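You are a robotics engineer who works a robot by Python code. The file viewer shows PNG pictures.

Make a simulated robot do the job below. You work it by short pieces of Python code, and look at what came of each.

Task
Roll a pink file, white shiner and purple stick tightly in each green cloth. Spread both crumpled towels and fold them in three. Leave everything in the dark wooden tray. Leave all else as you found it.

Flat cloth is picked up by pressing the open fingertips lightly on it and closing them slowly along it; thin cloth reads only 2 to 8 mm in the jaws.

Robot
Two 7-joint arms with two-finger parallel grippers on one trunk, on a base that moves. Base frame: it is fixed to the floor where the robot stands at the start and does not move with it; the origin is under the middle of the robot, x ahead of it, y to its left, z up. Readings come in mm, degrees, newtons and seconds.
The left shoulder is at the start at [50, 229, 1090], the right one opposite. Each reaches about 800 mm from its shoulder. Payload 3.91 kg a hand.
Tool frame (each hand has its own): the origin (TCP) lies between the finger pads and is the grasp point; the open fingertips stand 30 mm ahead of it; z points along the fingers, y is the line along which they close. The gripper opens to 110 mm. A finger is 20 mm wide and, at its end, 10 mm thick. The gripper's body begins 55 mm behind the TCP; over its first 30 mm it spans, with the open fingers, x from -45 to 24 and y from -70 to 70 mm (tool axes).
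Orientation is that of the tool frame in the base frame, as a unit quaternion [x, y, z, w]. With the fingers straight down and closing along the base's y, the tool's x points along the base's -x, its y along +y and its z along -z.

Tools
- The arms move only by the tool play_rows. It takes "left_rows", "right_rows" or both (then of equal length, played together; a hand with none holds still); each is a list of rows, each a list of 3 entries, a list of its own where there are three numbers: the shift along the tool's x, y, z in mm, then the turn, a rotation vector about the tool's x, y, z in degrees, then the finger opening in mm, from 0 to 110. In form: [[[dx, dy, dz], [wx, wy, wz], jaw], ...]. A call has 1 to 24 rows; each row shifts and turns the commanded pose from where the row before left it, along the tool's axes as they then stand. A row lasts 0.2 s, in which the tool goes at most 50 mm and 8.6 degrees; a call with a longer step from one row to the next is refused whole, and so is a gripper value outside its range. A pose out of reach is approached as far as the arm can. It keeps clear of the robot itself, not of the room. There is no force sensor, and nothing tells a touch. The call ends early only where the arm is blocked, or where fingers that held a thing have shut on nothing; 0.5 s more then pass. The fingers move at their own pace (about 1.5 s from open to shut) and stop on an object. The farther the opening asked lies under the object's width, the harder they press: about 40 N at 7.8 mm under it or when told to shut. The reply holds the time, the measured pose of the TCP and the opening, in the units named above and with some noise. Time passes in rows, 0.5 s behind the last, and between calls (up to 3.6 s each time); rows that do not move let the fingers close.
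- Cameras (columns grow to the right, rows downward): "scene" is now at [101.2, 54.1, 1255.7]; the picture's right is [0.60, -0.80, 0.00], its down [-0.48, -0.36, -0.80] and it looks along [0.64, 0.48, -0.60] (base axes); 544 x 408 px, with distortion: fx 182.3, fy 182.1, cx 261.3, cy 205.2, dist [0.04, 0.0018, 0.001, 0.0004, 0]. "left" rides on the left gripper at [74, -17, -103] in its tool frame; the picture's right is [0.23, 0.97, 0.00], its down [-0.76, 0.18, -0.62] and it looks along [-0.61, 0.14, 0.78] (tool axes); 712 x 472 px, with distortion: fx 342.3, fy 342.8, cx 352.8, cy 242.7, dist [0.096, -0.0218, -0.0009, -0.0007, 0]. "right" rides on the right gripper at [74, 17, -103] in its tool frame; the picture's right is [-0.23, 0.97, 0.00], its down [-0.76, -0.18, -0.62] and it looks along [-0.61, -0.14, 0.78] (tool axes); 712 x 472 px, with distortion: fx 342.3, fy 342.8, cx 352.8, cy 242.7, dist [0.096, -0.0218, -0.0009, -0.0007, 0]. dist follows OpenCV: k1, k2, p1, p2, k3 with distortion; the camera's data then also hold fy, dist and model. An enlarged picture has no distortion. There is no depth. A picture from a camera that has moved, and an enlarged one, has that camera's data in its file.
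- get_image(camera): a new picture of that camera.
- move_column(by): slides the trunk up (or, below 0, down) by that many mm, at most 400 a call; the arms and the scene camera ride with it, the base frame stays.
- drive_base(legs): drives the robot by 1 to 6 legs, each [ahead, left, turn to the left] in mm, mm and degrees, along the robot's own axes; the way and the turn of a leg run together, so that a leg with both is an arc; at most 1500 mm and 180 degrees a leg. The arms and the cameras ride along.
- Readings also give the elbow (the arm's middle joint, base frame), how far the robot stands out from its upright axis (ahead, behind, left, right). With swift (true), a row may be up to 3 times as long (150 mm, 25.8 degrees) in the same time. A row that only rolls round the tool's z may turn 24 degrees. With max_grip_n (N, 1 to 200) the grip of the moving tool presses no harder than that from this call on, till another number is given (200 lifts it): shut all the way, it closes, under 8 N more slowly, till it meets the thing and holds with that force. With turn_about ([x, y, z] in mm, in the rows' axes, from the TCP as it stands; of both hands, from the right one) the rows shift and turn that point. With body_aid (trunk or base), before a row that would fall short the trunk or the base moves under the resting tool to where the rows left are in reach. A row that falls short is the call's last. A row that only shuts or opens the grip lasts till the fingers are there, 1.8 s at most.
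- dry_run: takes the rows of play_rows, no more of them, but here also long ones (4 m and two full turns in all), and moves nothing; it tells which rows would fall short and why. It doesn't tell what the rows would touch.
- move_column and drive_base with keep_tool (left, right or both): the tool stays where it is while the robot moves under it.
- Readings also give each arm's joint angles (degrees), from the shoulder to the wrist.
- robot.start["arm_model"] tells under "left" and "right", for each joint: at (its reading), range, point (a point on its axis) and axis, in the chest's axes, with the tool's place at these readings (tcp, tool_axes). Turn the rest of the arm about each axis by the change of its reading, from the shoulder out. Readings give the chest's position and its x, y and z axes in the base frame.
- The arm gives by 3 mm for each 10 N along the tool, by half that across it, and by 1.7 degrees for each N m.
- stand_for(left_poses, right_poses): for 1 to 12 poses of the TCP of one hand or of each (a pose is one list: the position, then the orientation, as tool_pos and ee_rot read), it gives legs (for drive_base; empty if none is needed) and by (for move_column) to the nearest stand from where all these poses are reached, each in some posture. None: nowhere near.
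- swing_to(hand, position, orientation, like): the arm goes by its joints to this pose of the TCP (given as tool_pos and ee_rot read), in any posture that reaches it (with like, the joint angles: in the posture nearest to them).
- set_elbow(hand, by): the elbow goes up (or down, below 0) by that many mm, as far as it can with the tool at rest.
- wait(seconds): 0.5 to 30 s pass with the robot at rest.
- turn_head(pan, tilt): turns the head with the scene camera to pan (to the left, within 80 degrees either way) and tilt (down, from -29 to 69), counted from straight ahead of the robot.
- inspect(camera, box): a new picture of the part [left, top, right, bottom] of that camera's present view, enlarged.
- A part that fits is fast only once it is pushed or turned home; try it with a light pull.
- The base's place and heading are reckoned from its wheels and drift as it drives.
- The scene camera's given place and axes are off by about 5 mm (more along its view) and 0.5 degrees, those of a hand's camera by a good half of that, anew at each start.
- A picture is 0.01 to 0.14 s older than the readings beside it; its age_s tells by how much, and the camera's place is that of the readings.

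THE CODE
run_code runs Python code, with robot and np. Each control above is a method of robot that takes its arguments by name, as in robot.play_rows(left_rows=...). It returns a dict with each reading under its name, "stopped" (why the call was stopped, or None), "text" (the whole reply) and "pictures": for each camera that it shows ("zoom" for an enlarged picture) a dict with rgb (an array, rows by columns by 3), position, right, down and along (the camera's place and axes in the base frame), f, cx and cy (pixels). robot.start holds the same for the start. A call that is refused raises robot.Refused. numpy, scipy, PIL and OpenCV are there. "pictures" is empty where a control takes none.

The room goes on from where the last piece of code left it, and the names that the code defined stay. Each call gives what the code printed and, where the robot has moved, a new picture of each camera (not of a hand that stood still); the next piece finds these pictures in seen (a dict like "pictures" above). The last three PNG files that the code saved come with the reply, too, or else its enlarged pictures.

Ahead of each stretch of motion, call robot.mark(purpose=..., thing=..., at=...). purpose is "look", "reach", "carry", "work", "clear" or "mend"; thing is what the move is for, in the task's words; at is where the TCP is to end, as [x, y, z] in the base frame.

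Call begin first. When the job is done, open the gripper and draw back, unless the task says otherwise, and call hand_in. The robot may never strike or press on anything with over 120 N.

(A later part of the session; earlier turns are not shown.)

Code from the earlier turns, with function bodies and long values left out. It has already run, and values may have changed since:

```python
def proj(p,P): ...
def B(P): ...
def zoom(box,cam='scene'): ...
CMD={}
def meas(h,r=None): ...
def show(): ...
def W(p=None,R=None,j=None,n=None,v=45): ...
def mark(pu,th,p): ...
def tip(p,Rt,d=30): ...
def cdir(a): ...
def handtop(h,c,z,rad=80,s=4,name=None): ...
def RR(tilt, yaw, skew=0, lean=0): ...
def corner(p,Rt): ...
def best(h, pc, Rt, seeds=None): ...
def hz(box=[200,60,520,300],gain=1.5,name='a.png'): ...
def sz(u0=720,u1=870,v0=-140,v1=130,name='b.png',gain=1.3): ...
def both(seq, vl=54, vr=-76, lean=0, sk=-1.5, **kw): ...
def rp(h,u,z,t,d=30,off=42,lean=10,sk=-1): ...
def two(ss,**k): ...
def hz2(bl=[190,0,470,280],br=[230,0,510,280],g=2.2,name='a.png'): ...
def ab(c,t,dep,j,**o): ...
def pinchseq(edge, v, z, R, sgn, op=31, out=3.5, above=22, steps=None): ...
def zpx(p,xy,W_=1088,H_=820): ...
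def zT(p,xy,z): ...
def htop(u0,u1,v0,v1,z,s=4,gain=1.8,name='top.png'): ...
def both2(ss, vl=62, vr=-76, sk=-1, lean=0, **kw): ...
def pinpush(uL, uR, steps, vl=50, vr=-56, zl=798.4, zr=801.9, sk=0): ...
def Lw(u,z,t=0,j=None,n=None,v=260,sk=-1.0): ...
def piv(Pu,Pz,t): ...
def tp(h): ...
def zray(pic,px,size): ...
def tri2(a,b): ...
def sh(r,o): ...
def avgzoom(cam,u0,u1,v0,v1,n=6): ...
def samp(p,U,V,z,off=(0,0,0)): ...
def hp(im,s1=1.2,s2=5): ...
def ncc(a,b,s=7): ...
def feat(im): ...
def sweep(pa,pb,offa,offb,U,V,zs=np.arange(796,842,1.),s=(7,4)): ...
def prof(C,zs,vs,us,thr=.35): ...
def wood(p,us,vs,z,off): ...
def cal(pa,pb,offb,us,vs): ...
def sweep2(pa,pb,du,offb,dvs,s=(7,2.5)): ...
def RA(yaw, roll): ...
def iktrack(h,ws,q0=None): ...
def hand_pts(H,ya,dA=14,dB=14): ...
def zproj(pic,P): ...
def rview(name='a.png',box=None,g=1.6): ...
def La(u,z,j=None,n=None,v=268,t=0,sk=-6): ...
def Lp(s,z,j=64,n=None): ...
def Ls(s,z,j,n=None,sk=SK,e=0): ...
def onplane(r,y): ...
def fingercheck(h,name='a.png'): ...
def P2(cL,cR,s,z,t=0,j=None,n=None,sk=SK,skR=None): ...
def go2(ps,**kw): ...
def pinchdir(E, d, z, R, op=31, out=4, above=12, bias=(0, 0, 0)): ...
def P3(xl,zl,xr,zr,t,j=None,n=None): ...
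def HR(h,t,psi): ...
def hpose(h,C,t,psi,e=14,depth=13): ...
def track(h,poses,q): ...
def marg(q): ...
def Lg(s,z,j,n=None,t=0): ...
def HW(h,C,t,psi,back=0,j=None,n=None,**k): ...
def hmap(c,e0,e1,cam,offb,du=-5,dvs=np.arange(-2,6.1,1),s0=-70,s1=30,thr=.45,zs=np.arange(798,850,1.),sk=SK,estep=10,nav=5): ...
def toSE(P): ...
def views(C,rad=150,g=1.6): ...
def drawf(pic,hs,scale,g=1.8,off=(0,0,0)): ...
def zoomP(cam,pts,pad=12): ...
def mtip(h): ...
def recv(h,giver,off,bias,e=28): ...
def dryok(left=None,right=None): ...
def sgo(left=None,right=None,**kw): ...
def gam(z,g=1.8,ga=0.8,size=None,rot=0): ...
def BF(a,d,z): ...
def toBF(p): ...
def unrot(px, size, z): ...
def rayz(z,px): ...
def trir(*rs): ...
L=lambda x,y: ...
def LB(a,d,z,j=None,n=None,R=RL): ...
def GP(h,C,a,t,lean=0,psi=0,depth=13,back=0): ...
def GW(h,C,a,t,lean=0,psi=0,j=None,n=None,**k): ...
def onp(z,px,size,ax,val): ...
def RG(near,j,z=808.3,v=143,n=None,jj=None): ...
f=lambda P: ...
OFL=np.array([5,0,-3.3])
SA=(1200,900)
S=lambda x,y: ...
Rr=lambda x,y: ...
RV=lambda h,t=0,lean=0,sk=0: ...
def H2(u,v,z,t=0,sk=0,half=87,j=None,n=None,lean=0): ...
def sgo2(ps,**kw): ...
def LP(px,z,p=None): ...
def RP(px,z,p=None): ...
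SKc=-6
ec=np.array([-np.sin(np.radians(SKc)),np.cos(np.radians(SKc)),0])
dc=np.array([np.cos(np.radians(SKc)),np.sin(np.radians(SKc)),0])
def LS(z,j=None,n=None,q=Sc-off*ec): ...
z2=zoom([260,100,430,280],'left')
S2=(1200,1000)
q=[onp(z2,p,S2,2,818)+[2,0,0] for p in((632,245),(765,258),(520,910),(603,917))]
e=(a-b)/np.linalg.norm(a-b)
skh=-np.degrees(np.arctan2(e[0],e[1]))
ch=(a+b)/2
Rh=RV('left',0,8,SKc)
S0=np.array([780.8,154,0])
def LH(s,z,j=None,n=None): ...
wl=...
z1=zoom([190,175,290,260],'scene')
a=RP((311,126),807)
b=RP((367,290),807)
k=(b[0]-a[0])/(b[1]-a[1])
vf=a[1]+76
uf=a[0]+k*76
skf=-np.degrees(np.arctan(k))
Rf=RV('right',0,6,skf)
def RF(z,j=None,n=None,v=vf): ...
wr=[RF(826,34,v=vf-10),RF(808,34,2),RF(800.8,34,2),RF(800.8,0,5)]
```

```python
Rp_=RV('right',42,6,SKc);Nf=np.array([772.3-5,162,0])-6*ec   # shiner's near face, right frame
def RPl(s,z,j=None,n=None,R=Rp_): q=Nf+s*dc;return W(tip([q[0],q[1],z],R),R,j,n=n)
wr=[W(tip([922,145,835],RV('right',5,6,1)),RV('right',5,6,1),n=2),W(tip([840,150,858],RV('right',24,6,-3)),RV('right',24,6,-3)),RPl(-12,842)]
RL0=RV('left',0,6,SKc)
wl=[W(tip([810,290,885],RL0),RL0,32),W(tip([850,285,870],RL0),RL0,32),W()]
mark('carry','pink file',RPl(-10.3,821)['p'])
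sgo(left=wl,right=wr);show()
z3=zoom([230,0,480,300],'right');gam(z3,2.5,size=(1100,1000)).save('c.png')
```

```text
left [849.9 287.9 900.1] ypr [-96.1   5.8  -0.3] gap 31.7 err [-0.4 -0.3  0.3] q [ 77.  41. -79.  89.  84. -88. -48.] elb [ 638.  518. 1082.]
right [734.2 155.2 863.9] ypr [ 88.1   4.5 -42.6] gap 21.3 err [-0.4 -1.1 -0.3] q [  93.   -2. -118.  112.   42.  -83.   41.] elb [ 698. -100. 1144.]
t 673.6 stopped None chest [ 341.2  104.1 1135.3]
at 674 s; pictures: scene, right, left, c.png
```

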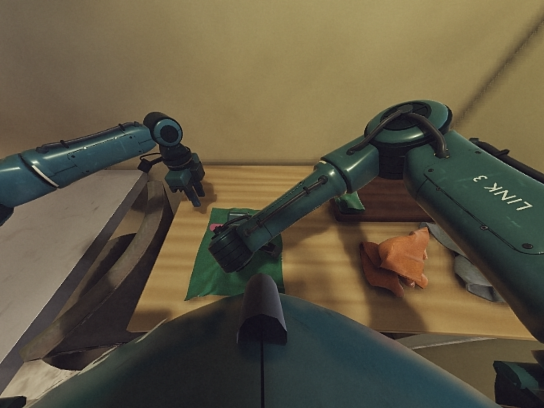

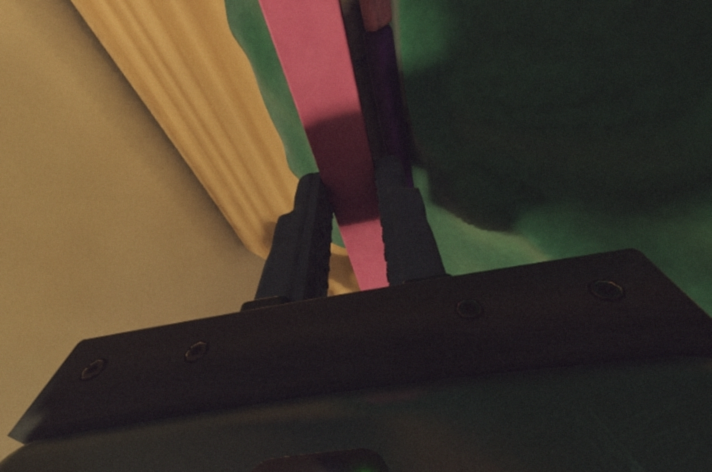

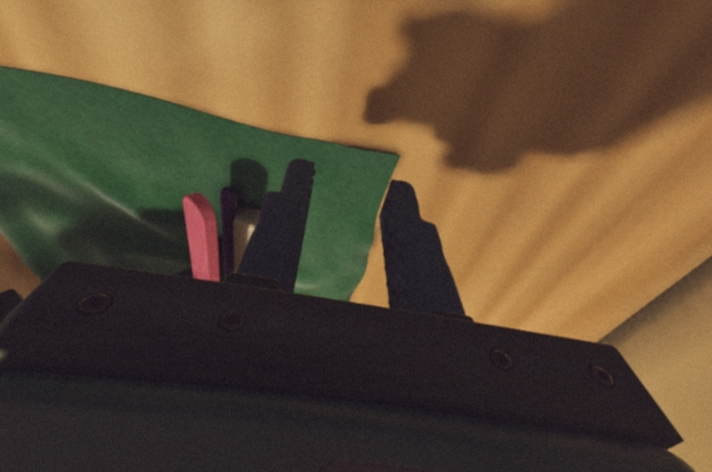

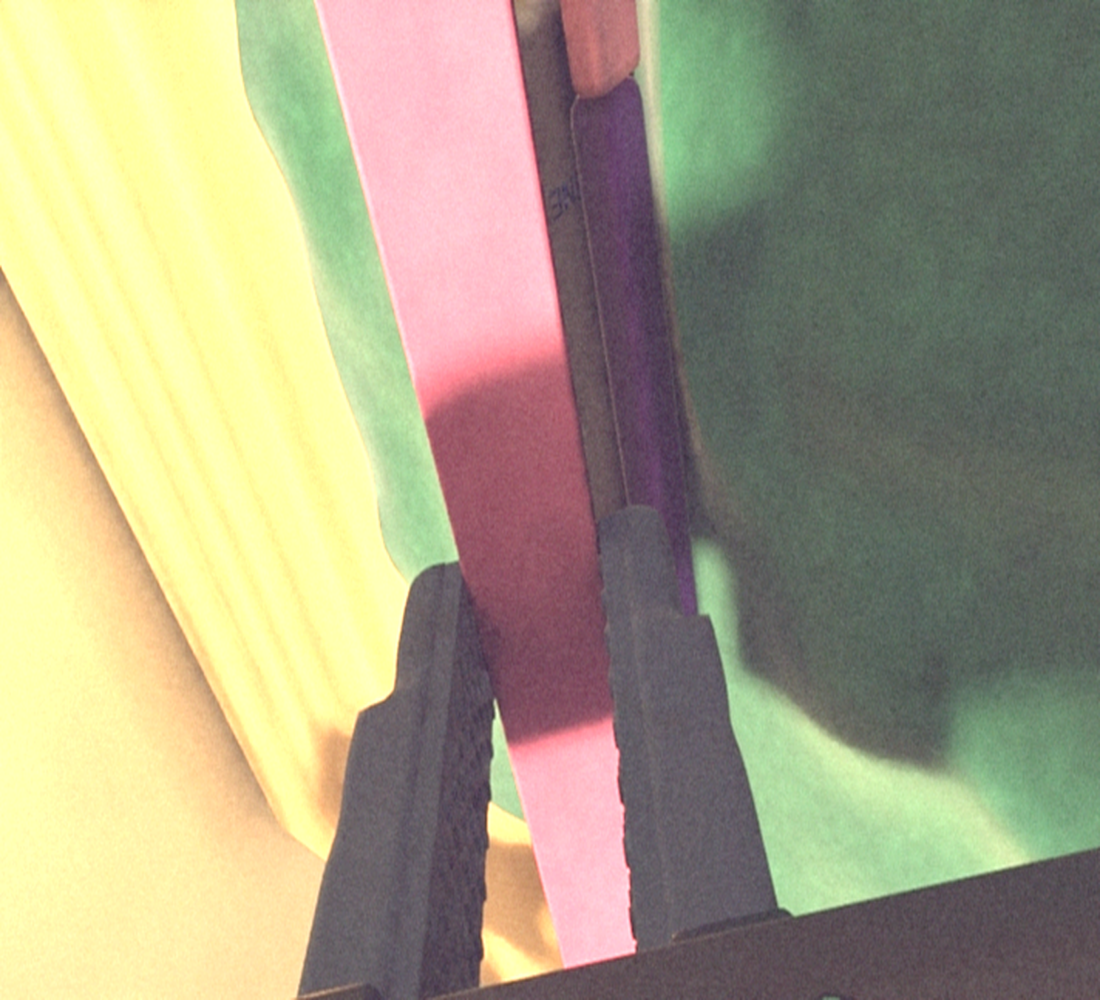

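```python
S3=(1100,1000)
for zz in(807,809.5,812):print(zz,onp(z3,(608,90),S3,2,zz).round(1),onp(z3,(655,450),S3,2,zz).round(1))
z2=zoom([160,170,290,290],'left');drawf(z2,['right'],1.7,g=2.5,off=OFL).save('b.png')
tipR=mtip('right')+OFL;Rm=meas('right')[1];e3=ec
for s_ in(87,60):
    for y in(-11,11): print(s_,y,(zproj(z2,tipR-[2,0,0]+s_*e3+y*Rm[:,1]-7*Rm[:,2])*1.7).round())
print('stick',(zproj(z2,np.array([772.1,226,808]))*1.7).round())
```

```text
807 [750.6 107.3 807. ] [754.2 152.1 807. ]
809.5 [748.4 106.7 809.5] [751.9 150.5 809.5]
812 [746.1 106.1 812. ] [749.6 148.9 812. ]
87 -11 [414. 329.]
87 11 [278. 181.]
60 -11 [438. 553.]
60 11 [313. 409.]
stick [617. 171.]
at 674 s; pictures: b.png
```

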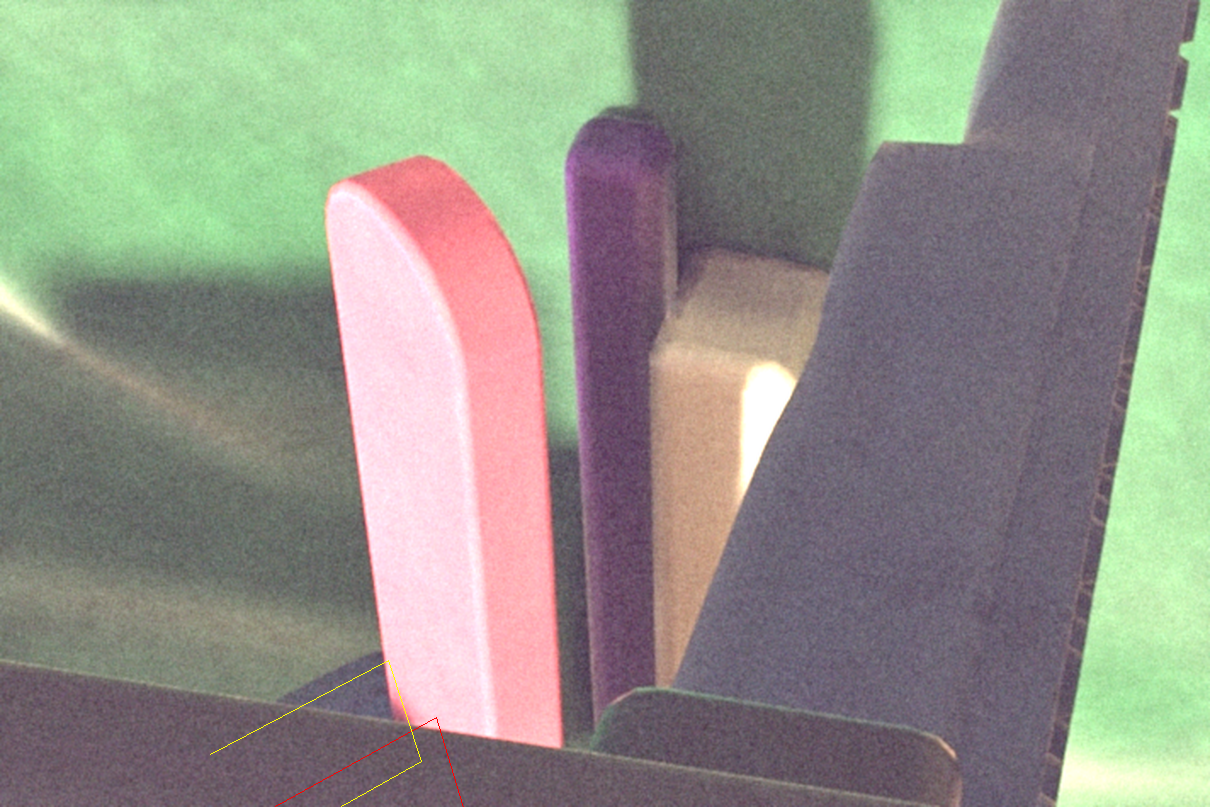

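```python
z1=zoom([203,212,243,242],'scene');gam(z1,2.0,size=(1200,900)).save('a.png')
```

```text
at 674 s; pictures: a.png
```

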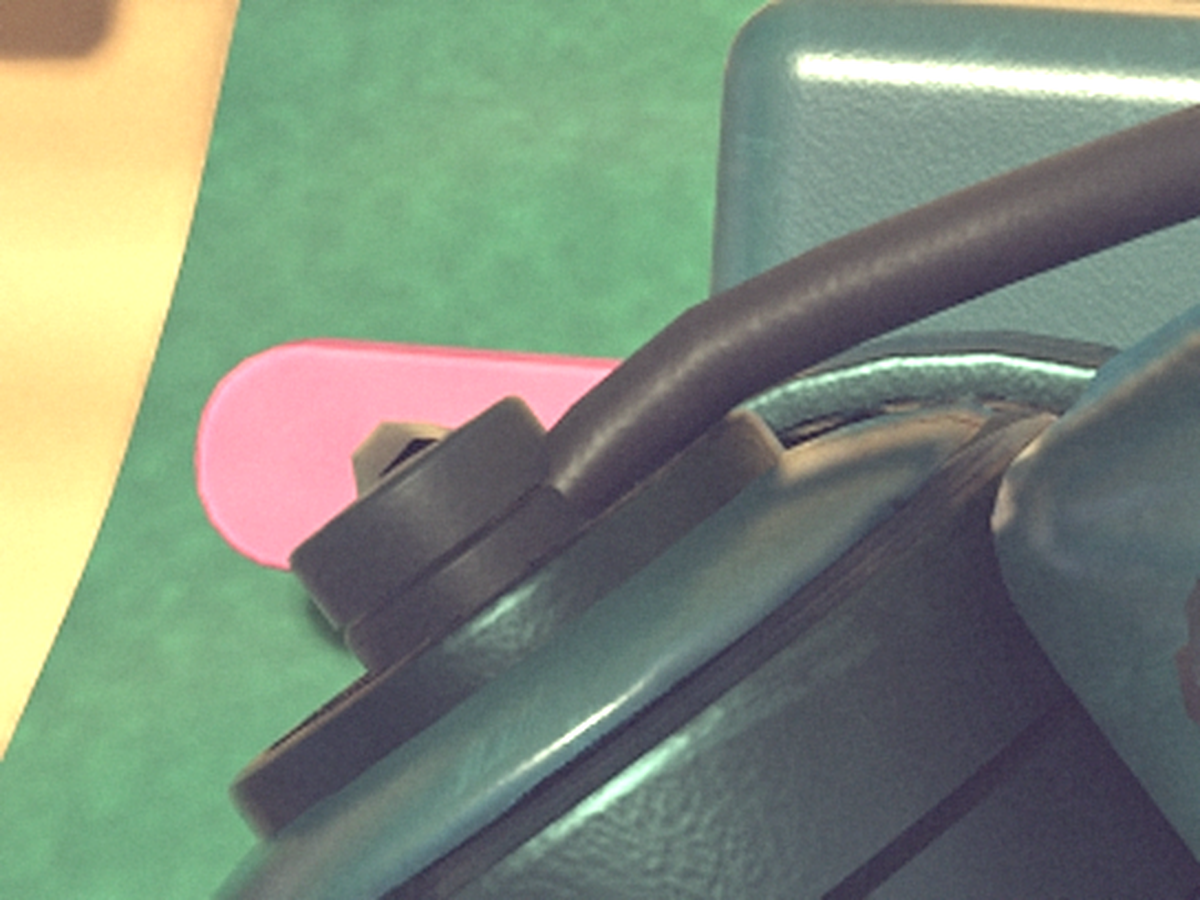

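```python
o,d=zray(z1,(312,455),SA);o2,d2=zray(z2,(396,292),(int(712*1.7),int(475*1.7)))
P_,er=trir((o+[5,-2,0],d),(o2+[2,0,0],d2));print(P_.round(1),er,(tipR+75*ec-7*Rm[:,2]).round(1))
```

```text
[768.  237.5 843.6] [1.3, 1.3] [762.6 230.6 843.7]
at 674 s; pictures: none, as the robot has not moved
```

```python
Nf=Nf-4*ec
q=RPl(-15.5,819.5)
wr=[RPl(-16,828,n=2),RPl(-15.5,819.5,n=3),RPl(-15.5,819.5,27,3),W(q['p']-14*Rp_[:,2]+[0,0,3],Rp_,28,n=2),W(tip([760,95,880],RV('right',20,6,SKc)),RV('right',20,6,SKc),32),W(tip([825,35,870],RV('right',0,6,SKc)),RV('right',0,6,SKc),32)]
sgo(right=wr);show()
z1=zoom([190,190,295,270],'scene');gam(z1,1.6,size=(1200,900)).save('a.png')
z2=zoom([160,170,290,290],'left');gam(z2,2.5,size=(1200,900)).save('b.png')
```

```text
left [849.9 288.  900.3] ypr [-96.1   5.8  -0.3] gap 31.7 err [-0.4 -0.1  0.5] q [ 77.  41. -79.  89.  84. -89. -48.] elb [ 638.  518. 1081.]
right [824.3  31.9 900.5] ypr [84.3  6.2  0.1] gap 32.5 err [-0.4  0.   0.7] q [  95.   25. -105.   91.   96.  -72.  -21.] elb [ 675. -243. 1153.]
t 677.3 stopped None chest [ 341.3  104.3 1134.7]
at 677 s; pictures: scene, right, a.png, b.png
```

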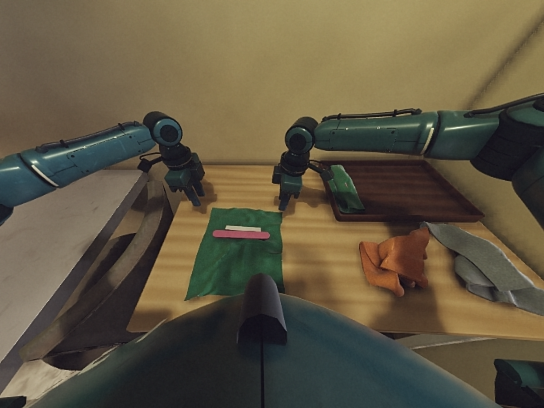

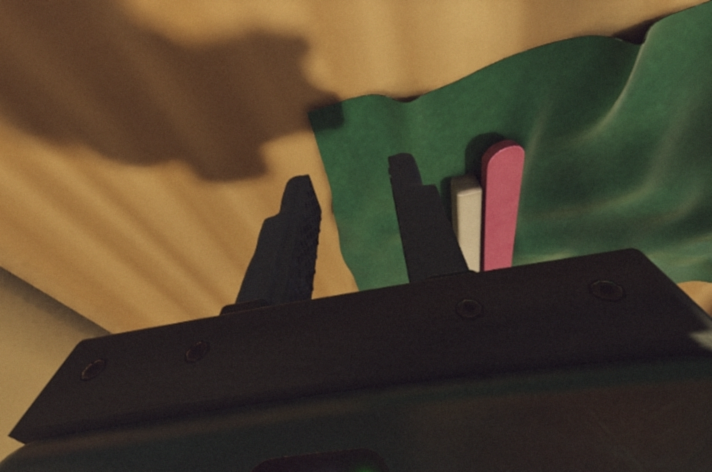

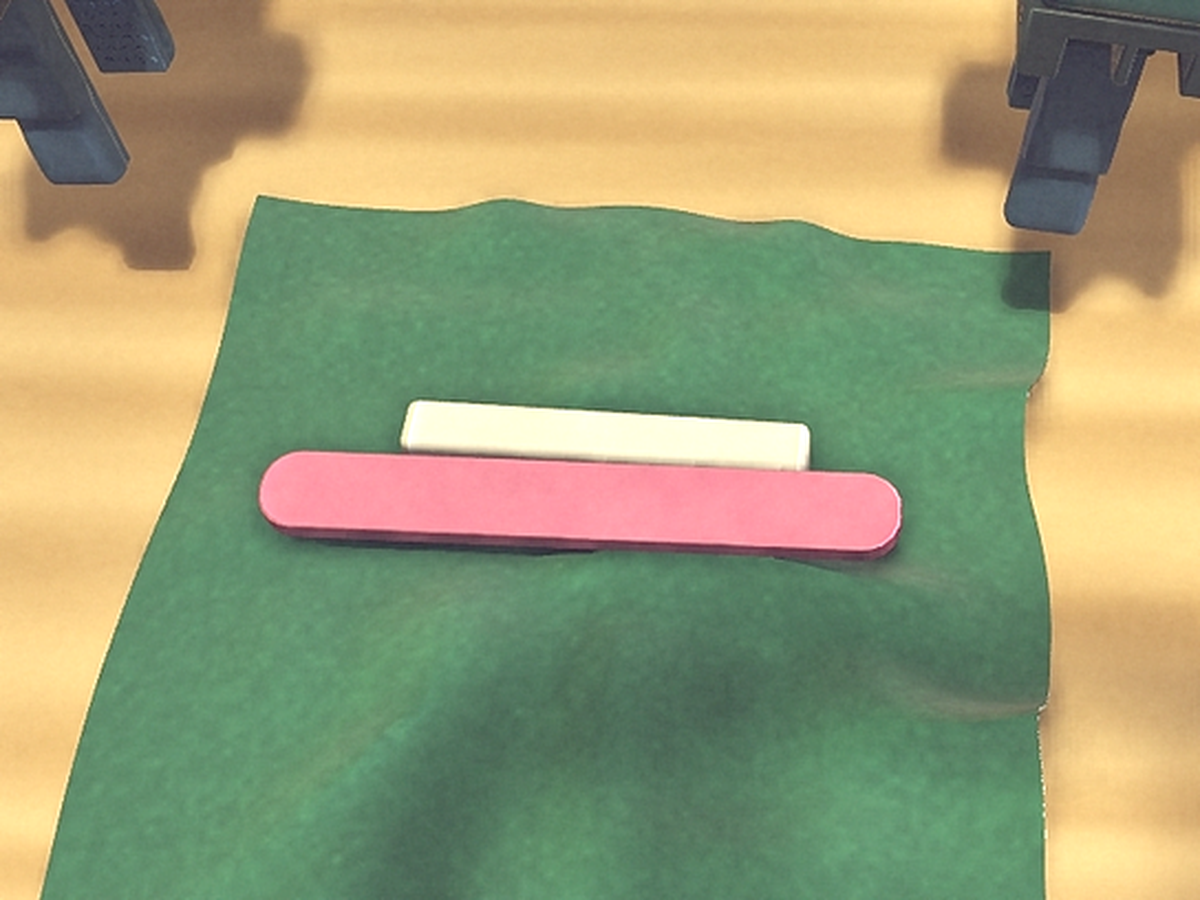

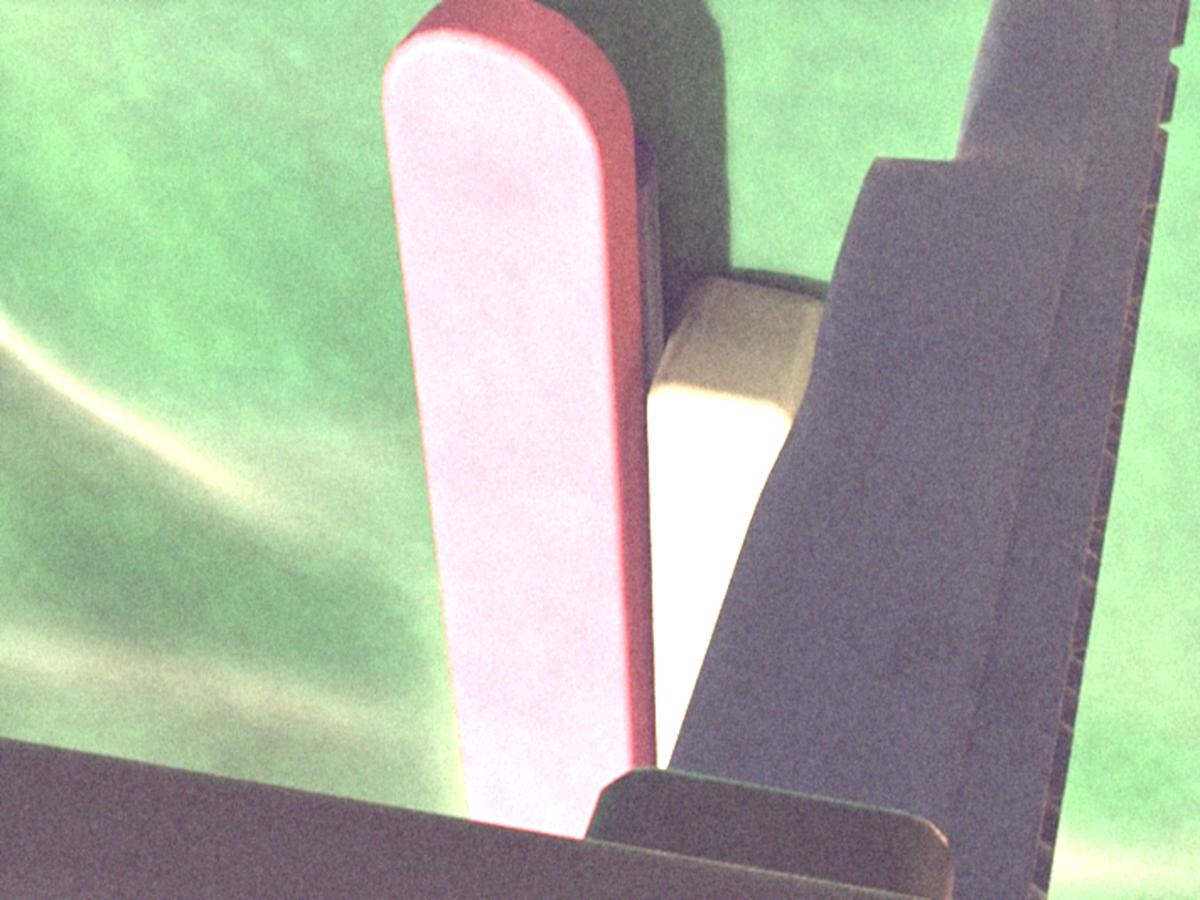

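```python
pr=seen['right'];pl=robot.get_image(camera='left')['pictures']['left']
def gmask(p):
    a=p['rgb'].astype(float);return (a[...,1]>1.25*a[...,0])&(a[...,1]>18)
def edge_u(p,v,u0,u1,z,off=0):
    us=np.arange(u0,u1,0.5*np.sign(u1-u0));uv=proj(p,[B([u-off,v,z]) for u in us]);m=gmask(p);H_,W_=m.shape
    ok=[(0<=x<W_-1 and 0<=y<H_-1) and m[int(round(y)),int(round(x))] for x,y in uv]
    for i in range(len(us)-4):
        if all(ok[i:i+4]): return float(us[i])
print('L',[(v,edge_u(pl,v,910,840,800.5,2)) for v in(255,240,225,210,195,180)])
print('R',[(v,edge_u(pr,v,890,820,804)) for v in(30,45,60,75,90,105)])
print('shiner R',RP((465,181),824),RP((470,270),824),'file R',RP((503,158),817))
print(trir(zray(z1,(300,490),SA),zray(z2,(490,118),SA)), [onp(z1,p,SA,2,821).round() for p in((415,402),(808,425))])
```

```text
L [(255, 878.5), (240, 877.0), (225, 874.5), (210, 874.0), (195, 876.0), (180, 869.5)]
R [(30, 828.0), (45, 847.5), (60, 849.5), (75, 851.0), (90, 855.5), (105, 857.5)]
shiner R [769.8  85.  824. ] [774.7 168.8 824. ] file R [746.6  81.9 817. ]
(array([762.7, 236. , 812.5]), [0.4, 0.4]) [array([785., 207., 821.]), array([776.,  99., 821.])]
at 677 s; pictures: none, as the robot has not moved
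```

```python
SKc=-6.5;dc=np.array([np.cos(np.radians(SKc)),np.sin(np.radians(SKc)),0]);ec=np.array([-dc[1],dc[0],0])
RpL=RR(-1.5,-90,SKc);RpR=RR(-1.5,90,SKc)
wl=pinchdir([875,218],dc[:2],797.6,RpL,op=31,above=14);wr=pinchdir([852,78],dc[:2],801.0,RpR,op=31,above=14)
mark('reach','green cloth',wl[2]['p'])
sgo(left=[W(tip([862,228,838],RpL),RpL,31)]+wl,right=[W(tip([838,72,842],RpR),RpR,31)]+wr,max_grip_n=15);show();print(tp('left'),tp('right'))
z1=zoom([190,190,295,270],'scene');gam(z1,1.6,size=(1200,900)).save('a.png')
```

```text
left [851.4 221.  829.2] ypr [-96.7  -0.3  -1.4] gap 1.8 err [-0.2  0.3  1.6] q [ 73.  27. -86.  81.  76. -85. -42.] elb [ 669.  452. 1055.]
right [829.2  80.3 831.8] ypr [83.7  0.1  1.1] gap 2.1 err [ 0.5 -0.4  0.8] q [  88.   11. -108.   77.   93.  -72.  -19.] elb [ 695. -170. 1117.]
t 680.7 stopped None chest [ 341.1  103.9 1137.1]
[850.9 220.7 797.6] [827.9  80.7 801. ]
at 681 s; pictures: scene, right, left, a.png
```

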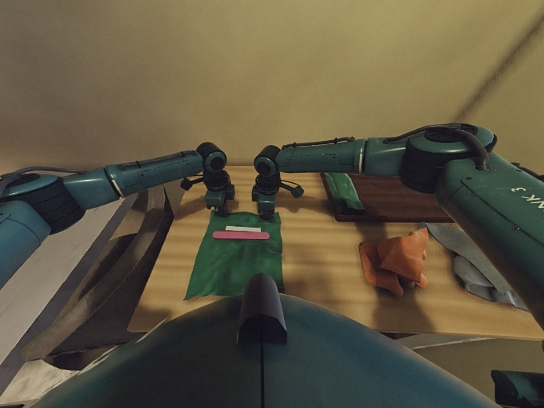

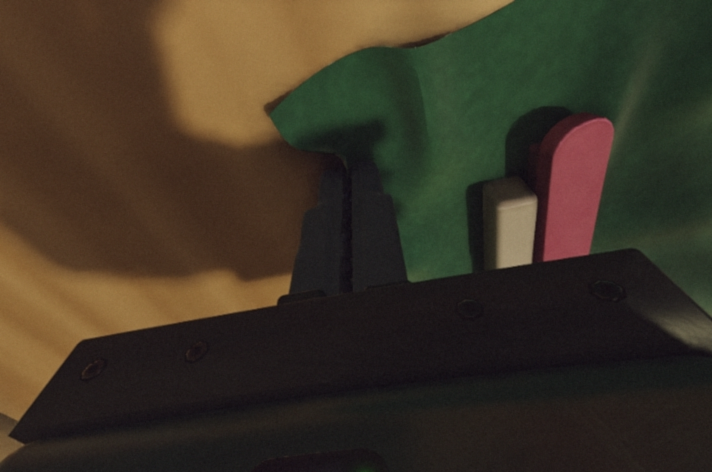

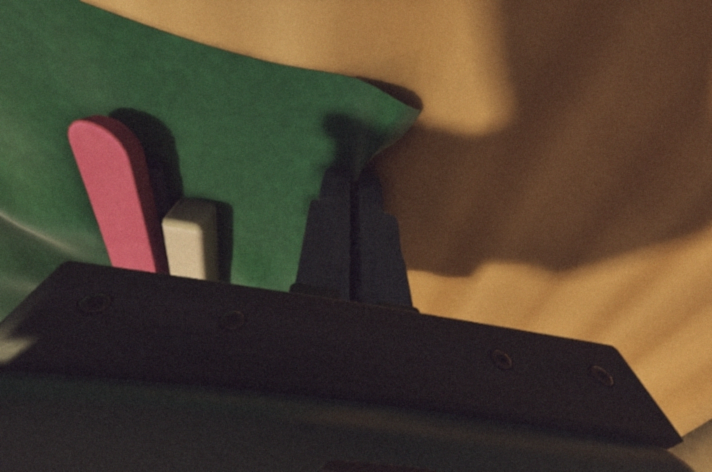

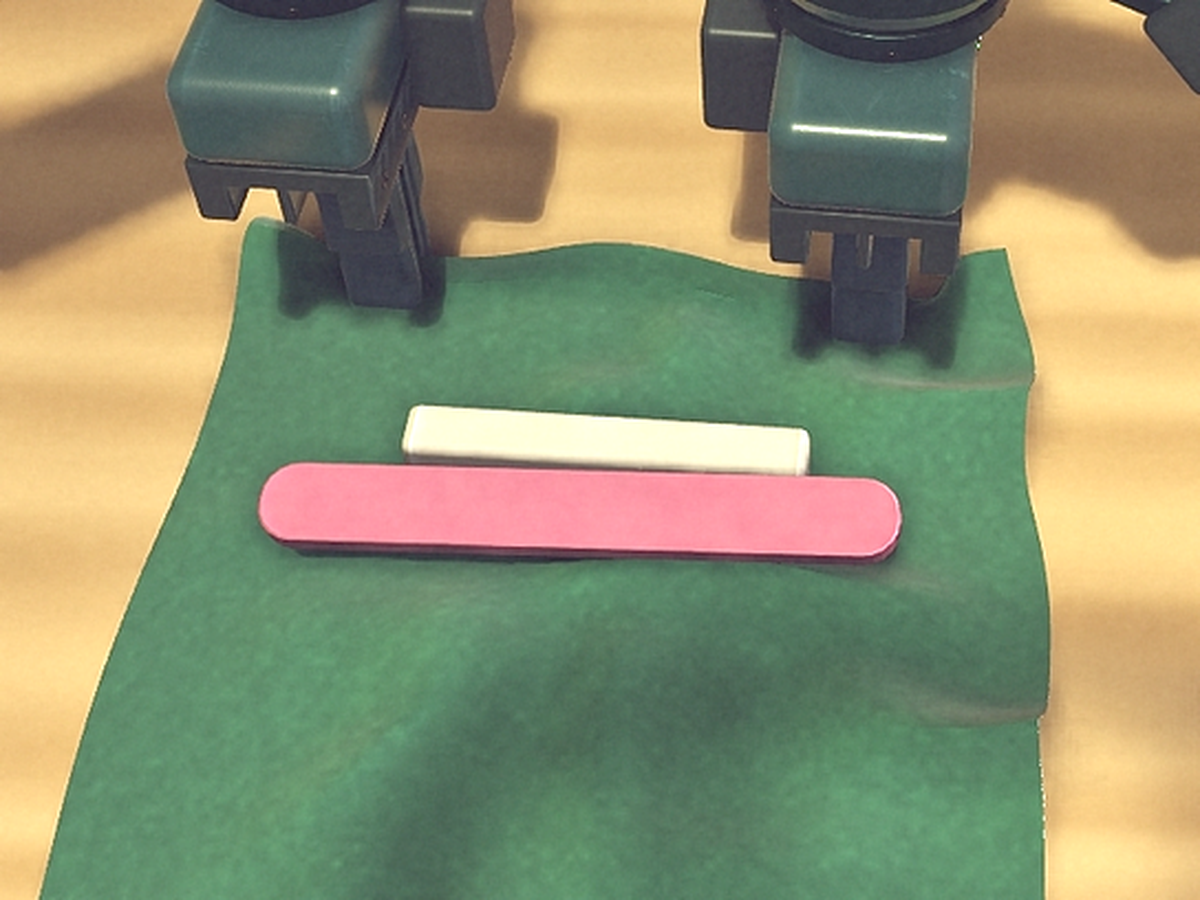

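```python
pl=seen['left'];pr=seen['right']
print(LP((213,222),820.5),LP((178,222),820.5),RP((498,210),824),RP((535,205),824))
RLf=LP((213,222),820.5);RRf=RP((498,210),824)
def flap_path(h,R0):
    p0=tp(h);L=(p0-R0)@dc;base=p0-L*dc;z0=801 if h=='left' else 804.3;base[2]=z0
    pts=[(L-3,12,2),((L-4)*np.cos(.65),(L-4)*np.sin(.65),10),((L-6)*np.cos(1.15),(L-6)*np.sin(1.15),22),(0,L-8,34)]
    r=L-21-8.5;amax=np.arccos(np.clip(11/r,-1,1))
    pts+=[(-r*np.sin(amax*.5),21+r*np.cos(amax*.5),43),(-r*np.sin(amax),32,50)]
    print(h,round(L,1),np.round(pts))
    return [W(tip(base+s*dc+[0,0,zz],RV(h,t,0,SKc)),RV(h,t,0,SKc),n=2) for s,zz,t in pts]
wl=flap_path('left',RLf);wr=flap_path('right',RRf)
mark('work','green cloth',wl[-1]['p'])
sgo(left=wl,right=wr);show()
z1=zoom([190,190,295,270],'scene');gam(z1,1.6,size=(1200,900)).save('a.png')
```

```text
[799.9 212.9 820.5] [786.6 211.2 820.5] [776.2  95.8 824. ] [763.4  98.3 824. ]
left 49.8 [[ 47.  12.   2.]
 [ 36.  28.  10.]
 [ 18.  40.  22.]
 [  0.  42.  34.]
 [-10.  39.  43.]
 [-17.  32.  50.]]
right 53.1 [[ 50.  12.   2.]
 [ 39.  30.  10.]
 [ 19.  43.  22.]
 [  0.  45.  34.]
 [-12.  41.  43.]
 [-21.  32.  50.]]
left [761.2 231.3 852.2] ypr [-96.4   0.   50.2] gap 2.1 err [-0.4  0.4 -0.1] q [ 61.  47. -98. 131.   5. -79.   1.] elb [ 593.  542. 1025.]
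right [732.3  91.4 855.5] ypr [ 83.4  -0.3 -50. ] gap 2.1 err [ 0.6 -0.3 -0.1] q [  96.   -1. -127.  119.   39.  -91.   50.] elb [ 698. -108. 1155.]
t 683.6 stopped None chest [ 341.3  104.1 1136.2]
at 684 s; pictures: scene, right, left, a.png
```

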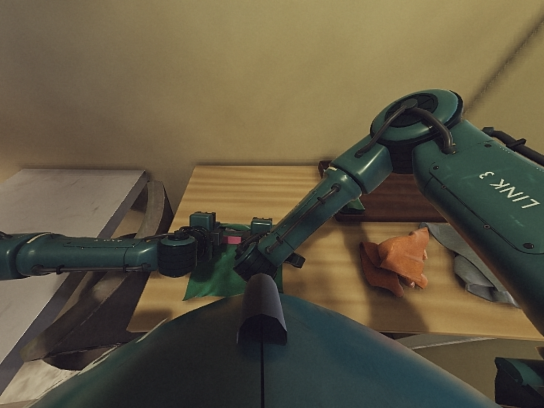

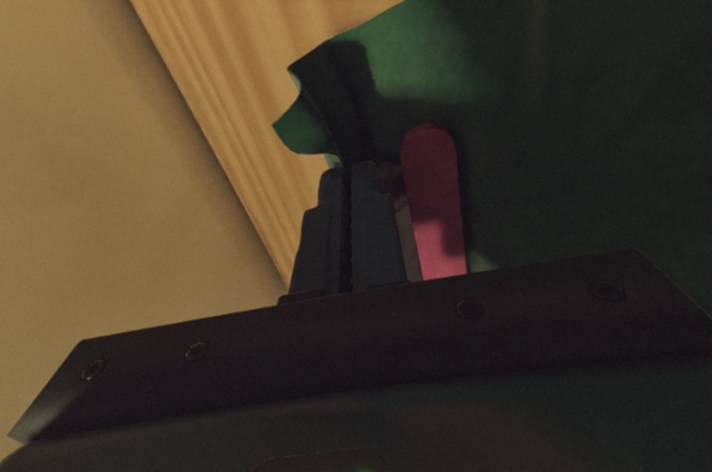

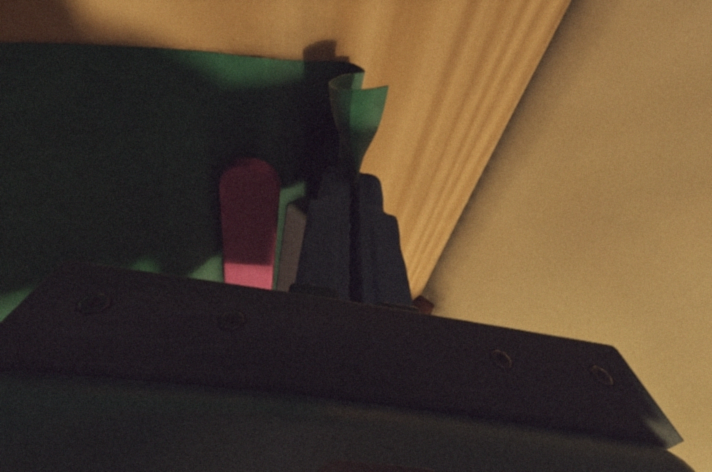

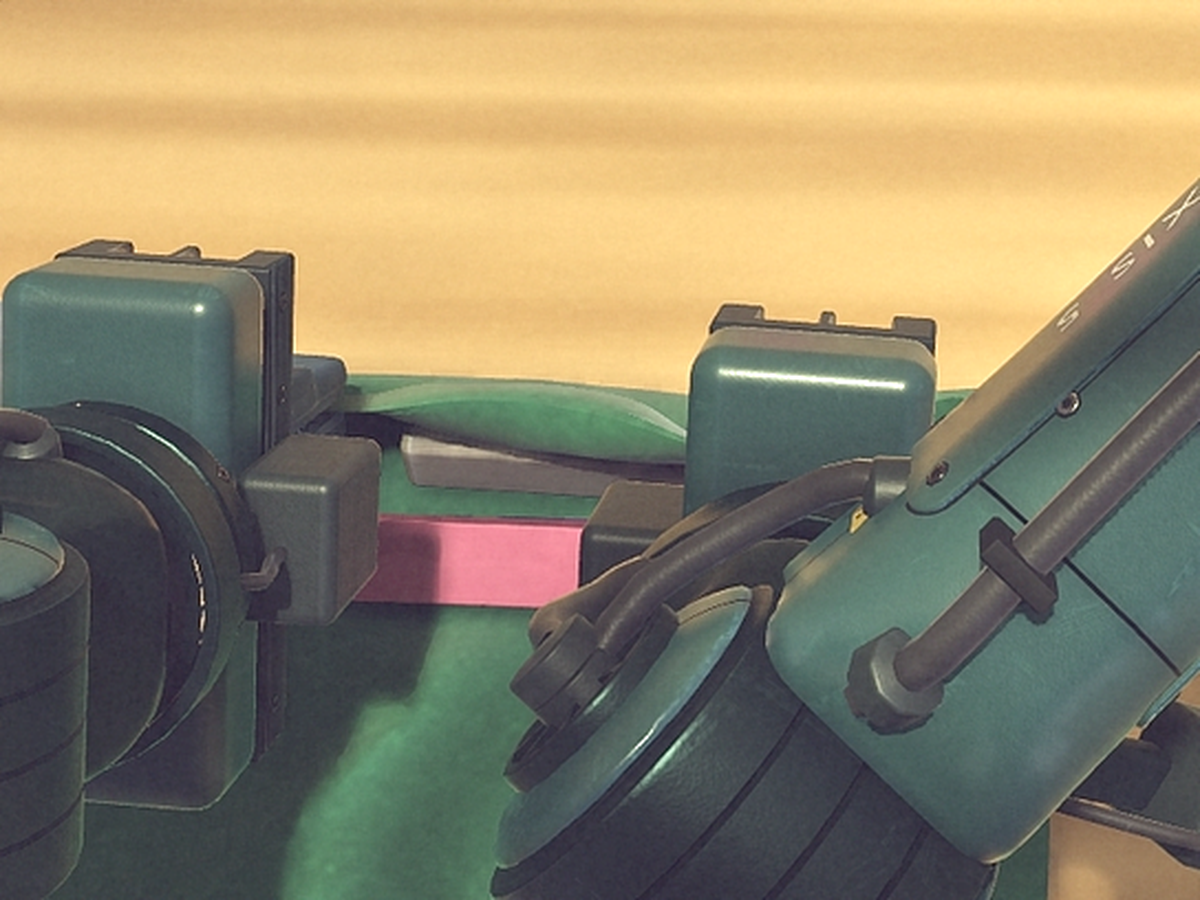

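```python
z2=zoom([190,40,420,300],'left');gam(z2,5,size=(1200,900)).save('b.png')
z3=zoom([260,20,500,290],'right');gam(z3,5,size=(1200,900)).save('c.png')
```

```text
at 684 s; pictures: b.png, c.png
```

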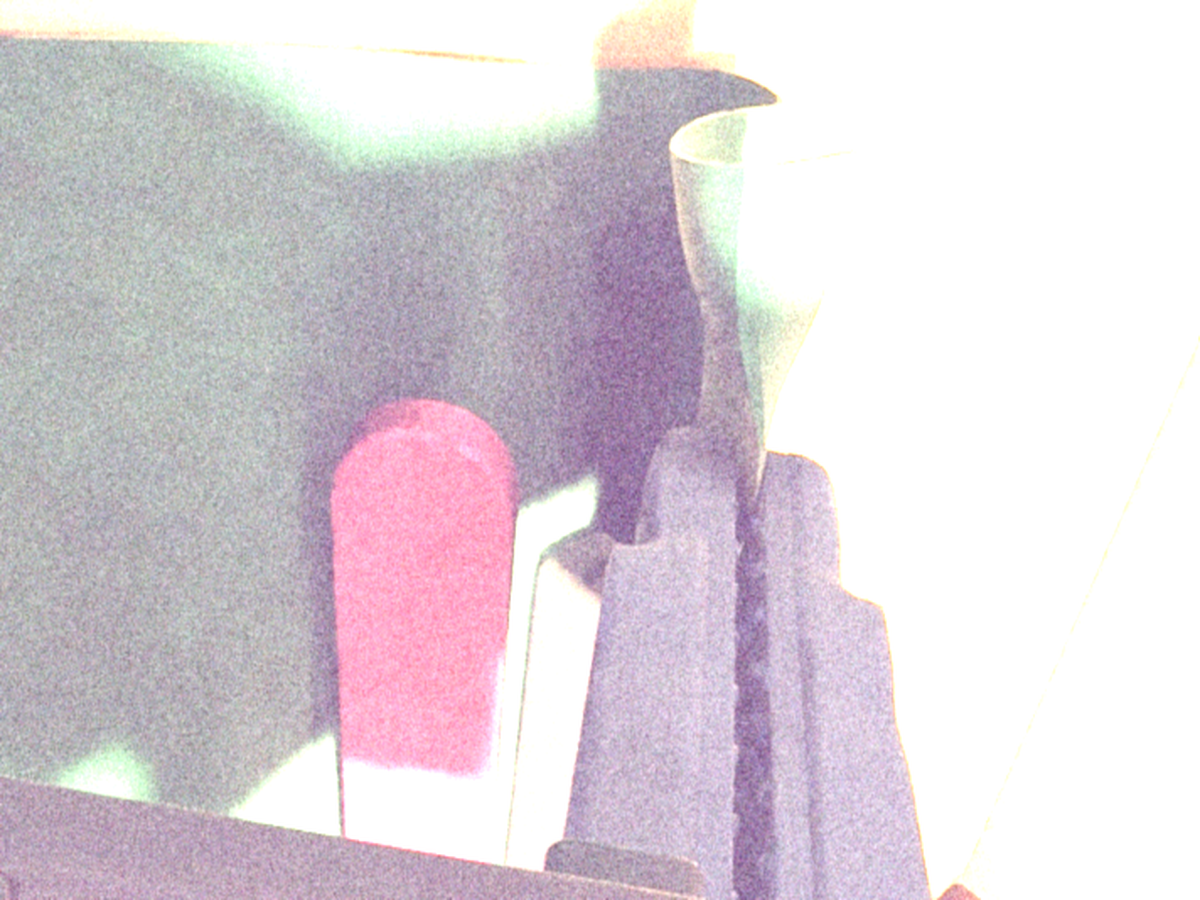

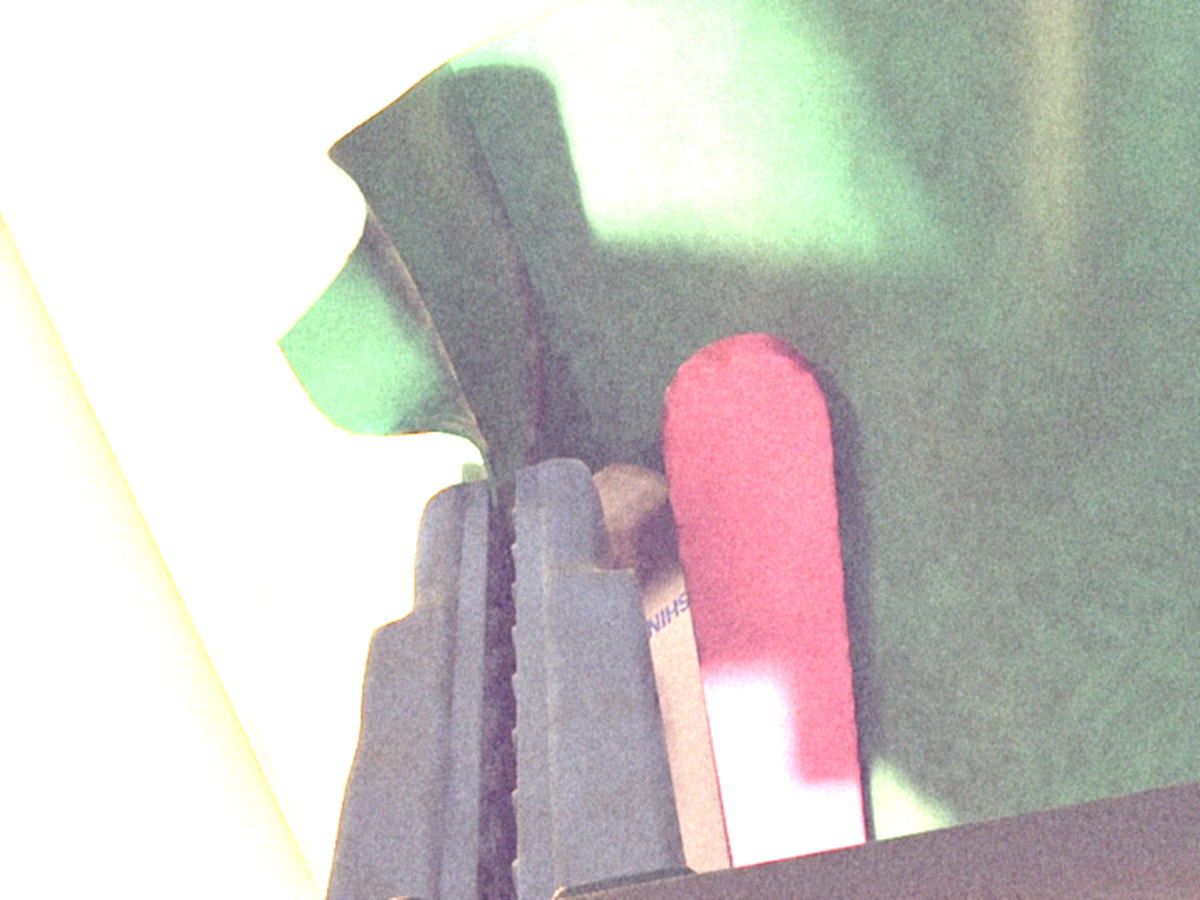

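```python
def plane(z,p,q,size,off=(0,0,0)):
    o,d=zray(z,p,size);_,d2=zray(z,q,size);n=np.cross(d,d2);n/=np.linalg.norm(n);return n,n@(o+np.array(off))
def line_at(pa,pb,v):
    return np.linalg.solve(np.array([pa[0],pb[0],[0,1,0]]),[pa[1],pb[1],v]).round(1)
so=(5,-2,0);lo=(2,0,0)
for nm,s_,l_ in(('far',((440,518),(580,521)),((513,520),(488,770))),('near',((440,603),(545,607)),((336,520),(344,830))),('shfoot',((410,484),(595,495)),((540,565),(507,860)))):
    A=plane(z1,*s_,SA,so);Bq=plane(z2,*l_,SA,lo)
    print(nm,line_at(A,Bq,200),[ (onp(z1,s_[0],SA,2,zz)+so).round() for zz in(801,808,815)],[(onp(z2,l_[0],SA,2,zz)+lo).round() for zz in(801,808,815)])
print(trir((lambda r:(r[0]+so,r[1]))(zray(z1,(408,484),SA)),(lambda r:(r[0]+lo,r[1]))(zray(z2,(541,562),SA))))
print([onp(z3,p,SA,2,812).round() for p in((668,420),(735,860),(830,420),(862,835))])
```

```text
far [760.2 200.  810.8] [array([766., 198., 801.]), array([762., 197., 808.]), array([757., 195., 815.])] [array([772., 216., 801.]), array([766., 223., 808.]), array([760., 230., 815.])]
near [738.6 200.  803.6] [array([740., 195., 801.]), array([736., 194., 808.]), array([732., 193., 815.])] [array([743., 229., 801.]), array([739., 235., 808.]), array([735., 241., 815.])]
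shfoot [777.4 200.  800.2] [array([778., 208., 801.]), array([773., 206., 808.]), array([768., 205., 815.])] [array([777., 206., 801.]), array([771., 213., 808.]), array([764., 221., 815.])]
(array([776.4, 207.8, 802.4]), [0.2, 0.2])
[array([746.,  81., 812.]), array([752., 159., 812.]), array([717.,  79., 812.]), array([722., 140., 812.])]
at 684 s; pictures: none, as the robot has not moved
```

```python
def rel(h,ds,t=58):
    p=tp(h)-ds*dc+[0,0,-1];R=RV(h,t,0,SKc);up=R[:,1]*np.sign(R[2,1]);zz=R[:,2]
    return [W(tip(p,R),R,n=2),W(tip(p+5*up,R),R,12,n=2),W(tip(p+10*up,R),R,24,n=2),W(tip(p+10*up-18*zz-[0,0,5],R),R,26,n=2),W(tip(p+10*up-40*zz,R),R,30,n=2)]
wl=rel('left',12);wr=rel('right',9)
RLs=RV('left',10,10,SKc);RRs=RV('right',0,5,SKc)
wl+=[W(tip([765,285,885],RLs),RLs,66)];wr+=[W(tip([745,40,895],RV('right',15,10,SKc)),RV('right',15,10,SKc),60)]
mark('clear','green cloth',wl[-1]['p'])
sgo(left=wl,right=wr);show()
z1=zoom([190,200,295,280],'scene');gam(z1,1.6,size=(1200,900)).save('a.png')
```

```text
left [760.  290.8 914.5] ypr [-98.3   9.9  10.3] gap 66.0 err [-0.5 -0.   0.4] q [ 80.  58. -85. 120.  81. -76. -35.] elb [ 575.  584. 1104.]
right [736.8  35.5 923.8] ypr [ 86.2  10.  -15.5] gap 60.1 err [ 0.  -0.2  0.3] q [ 107.   31. -114.  123.   76.  -62.   10.] elb [ 652. -274. 1206.]
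t 687.3 stopped None chest [ 341.4  104.1 1134.4]
at 687 s; pictures: scene, right, left, a.png
```

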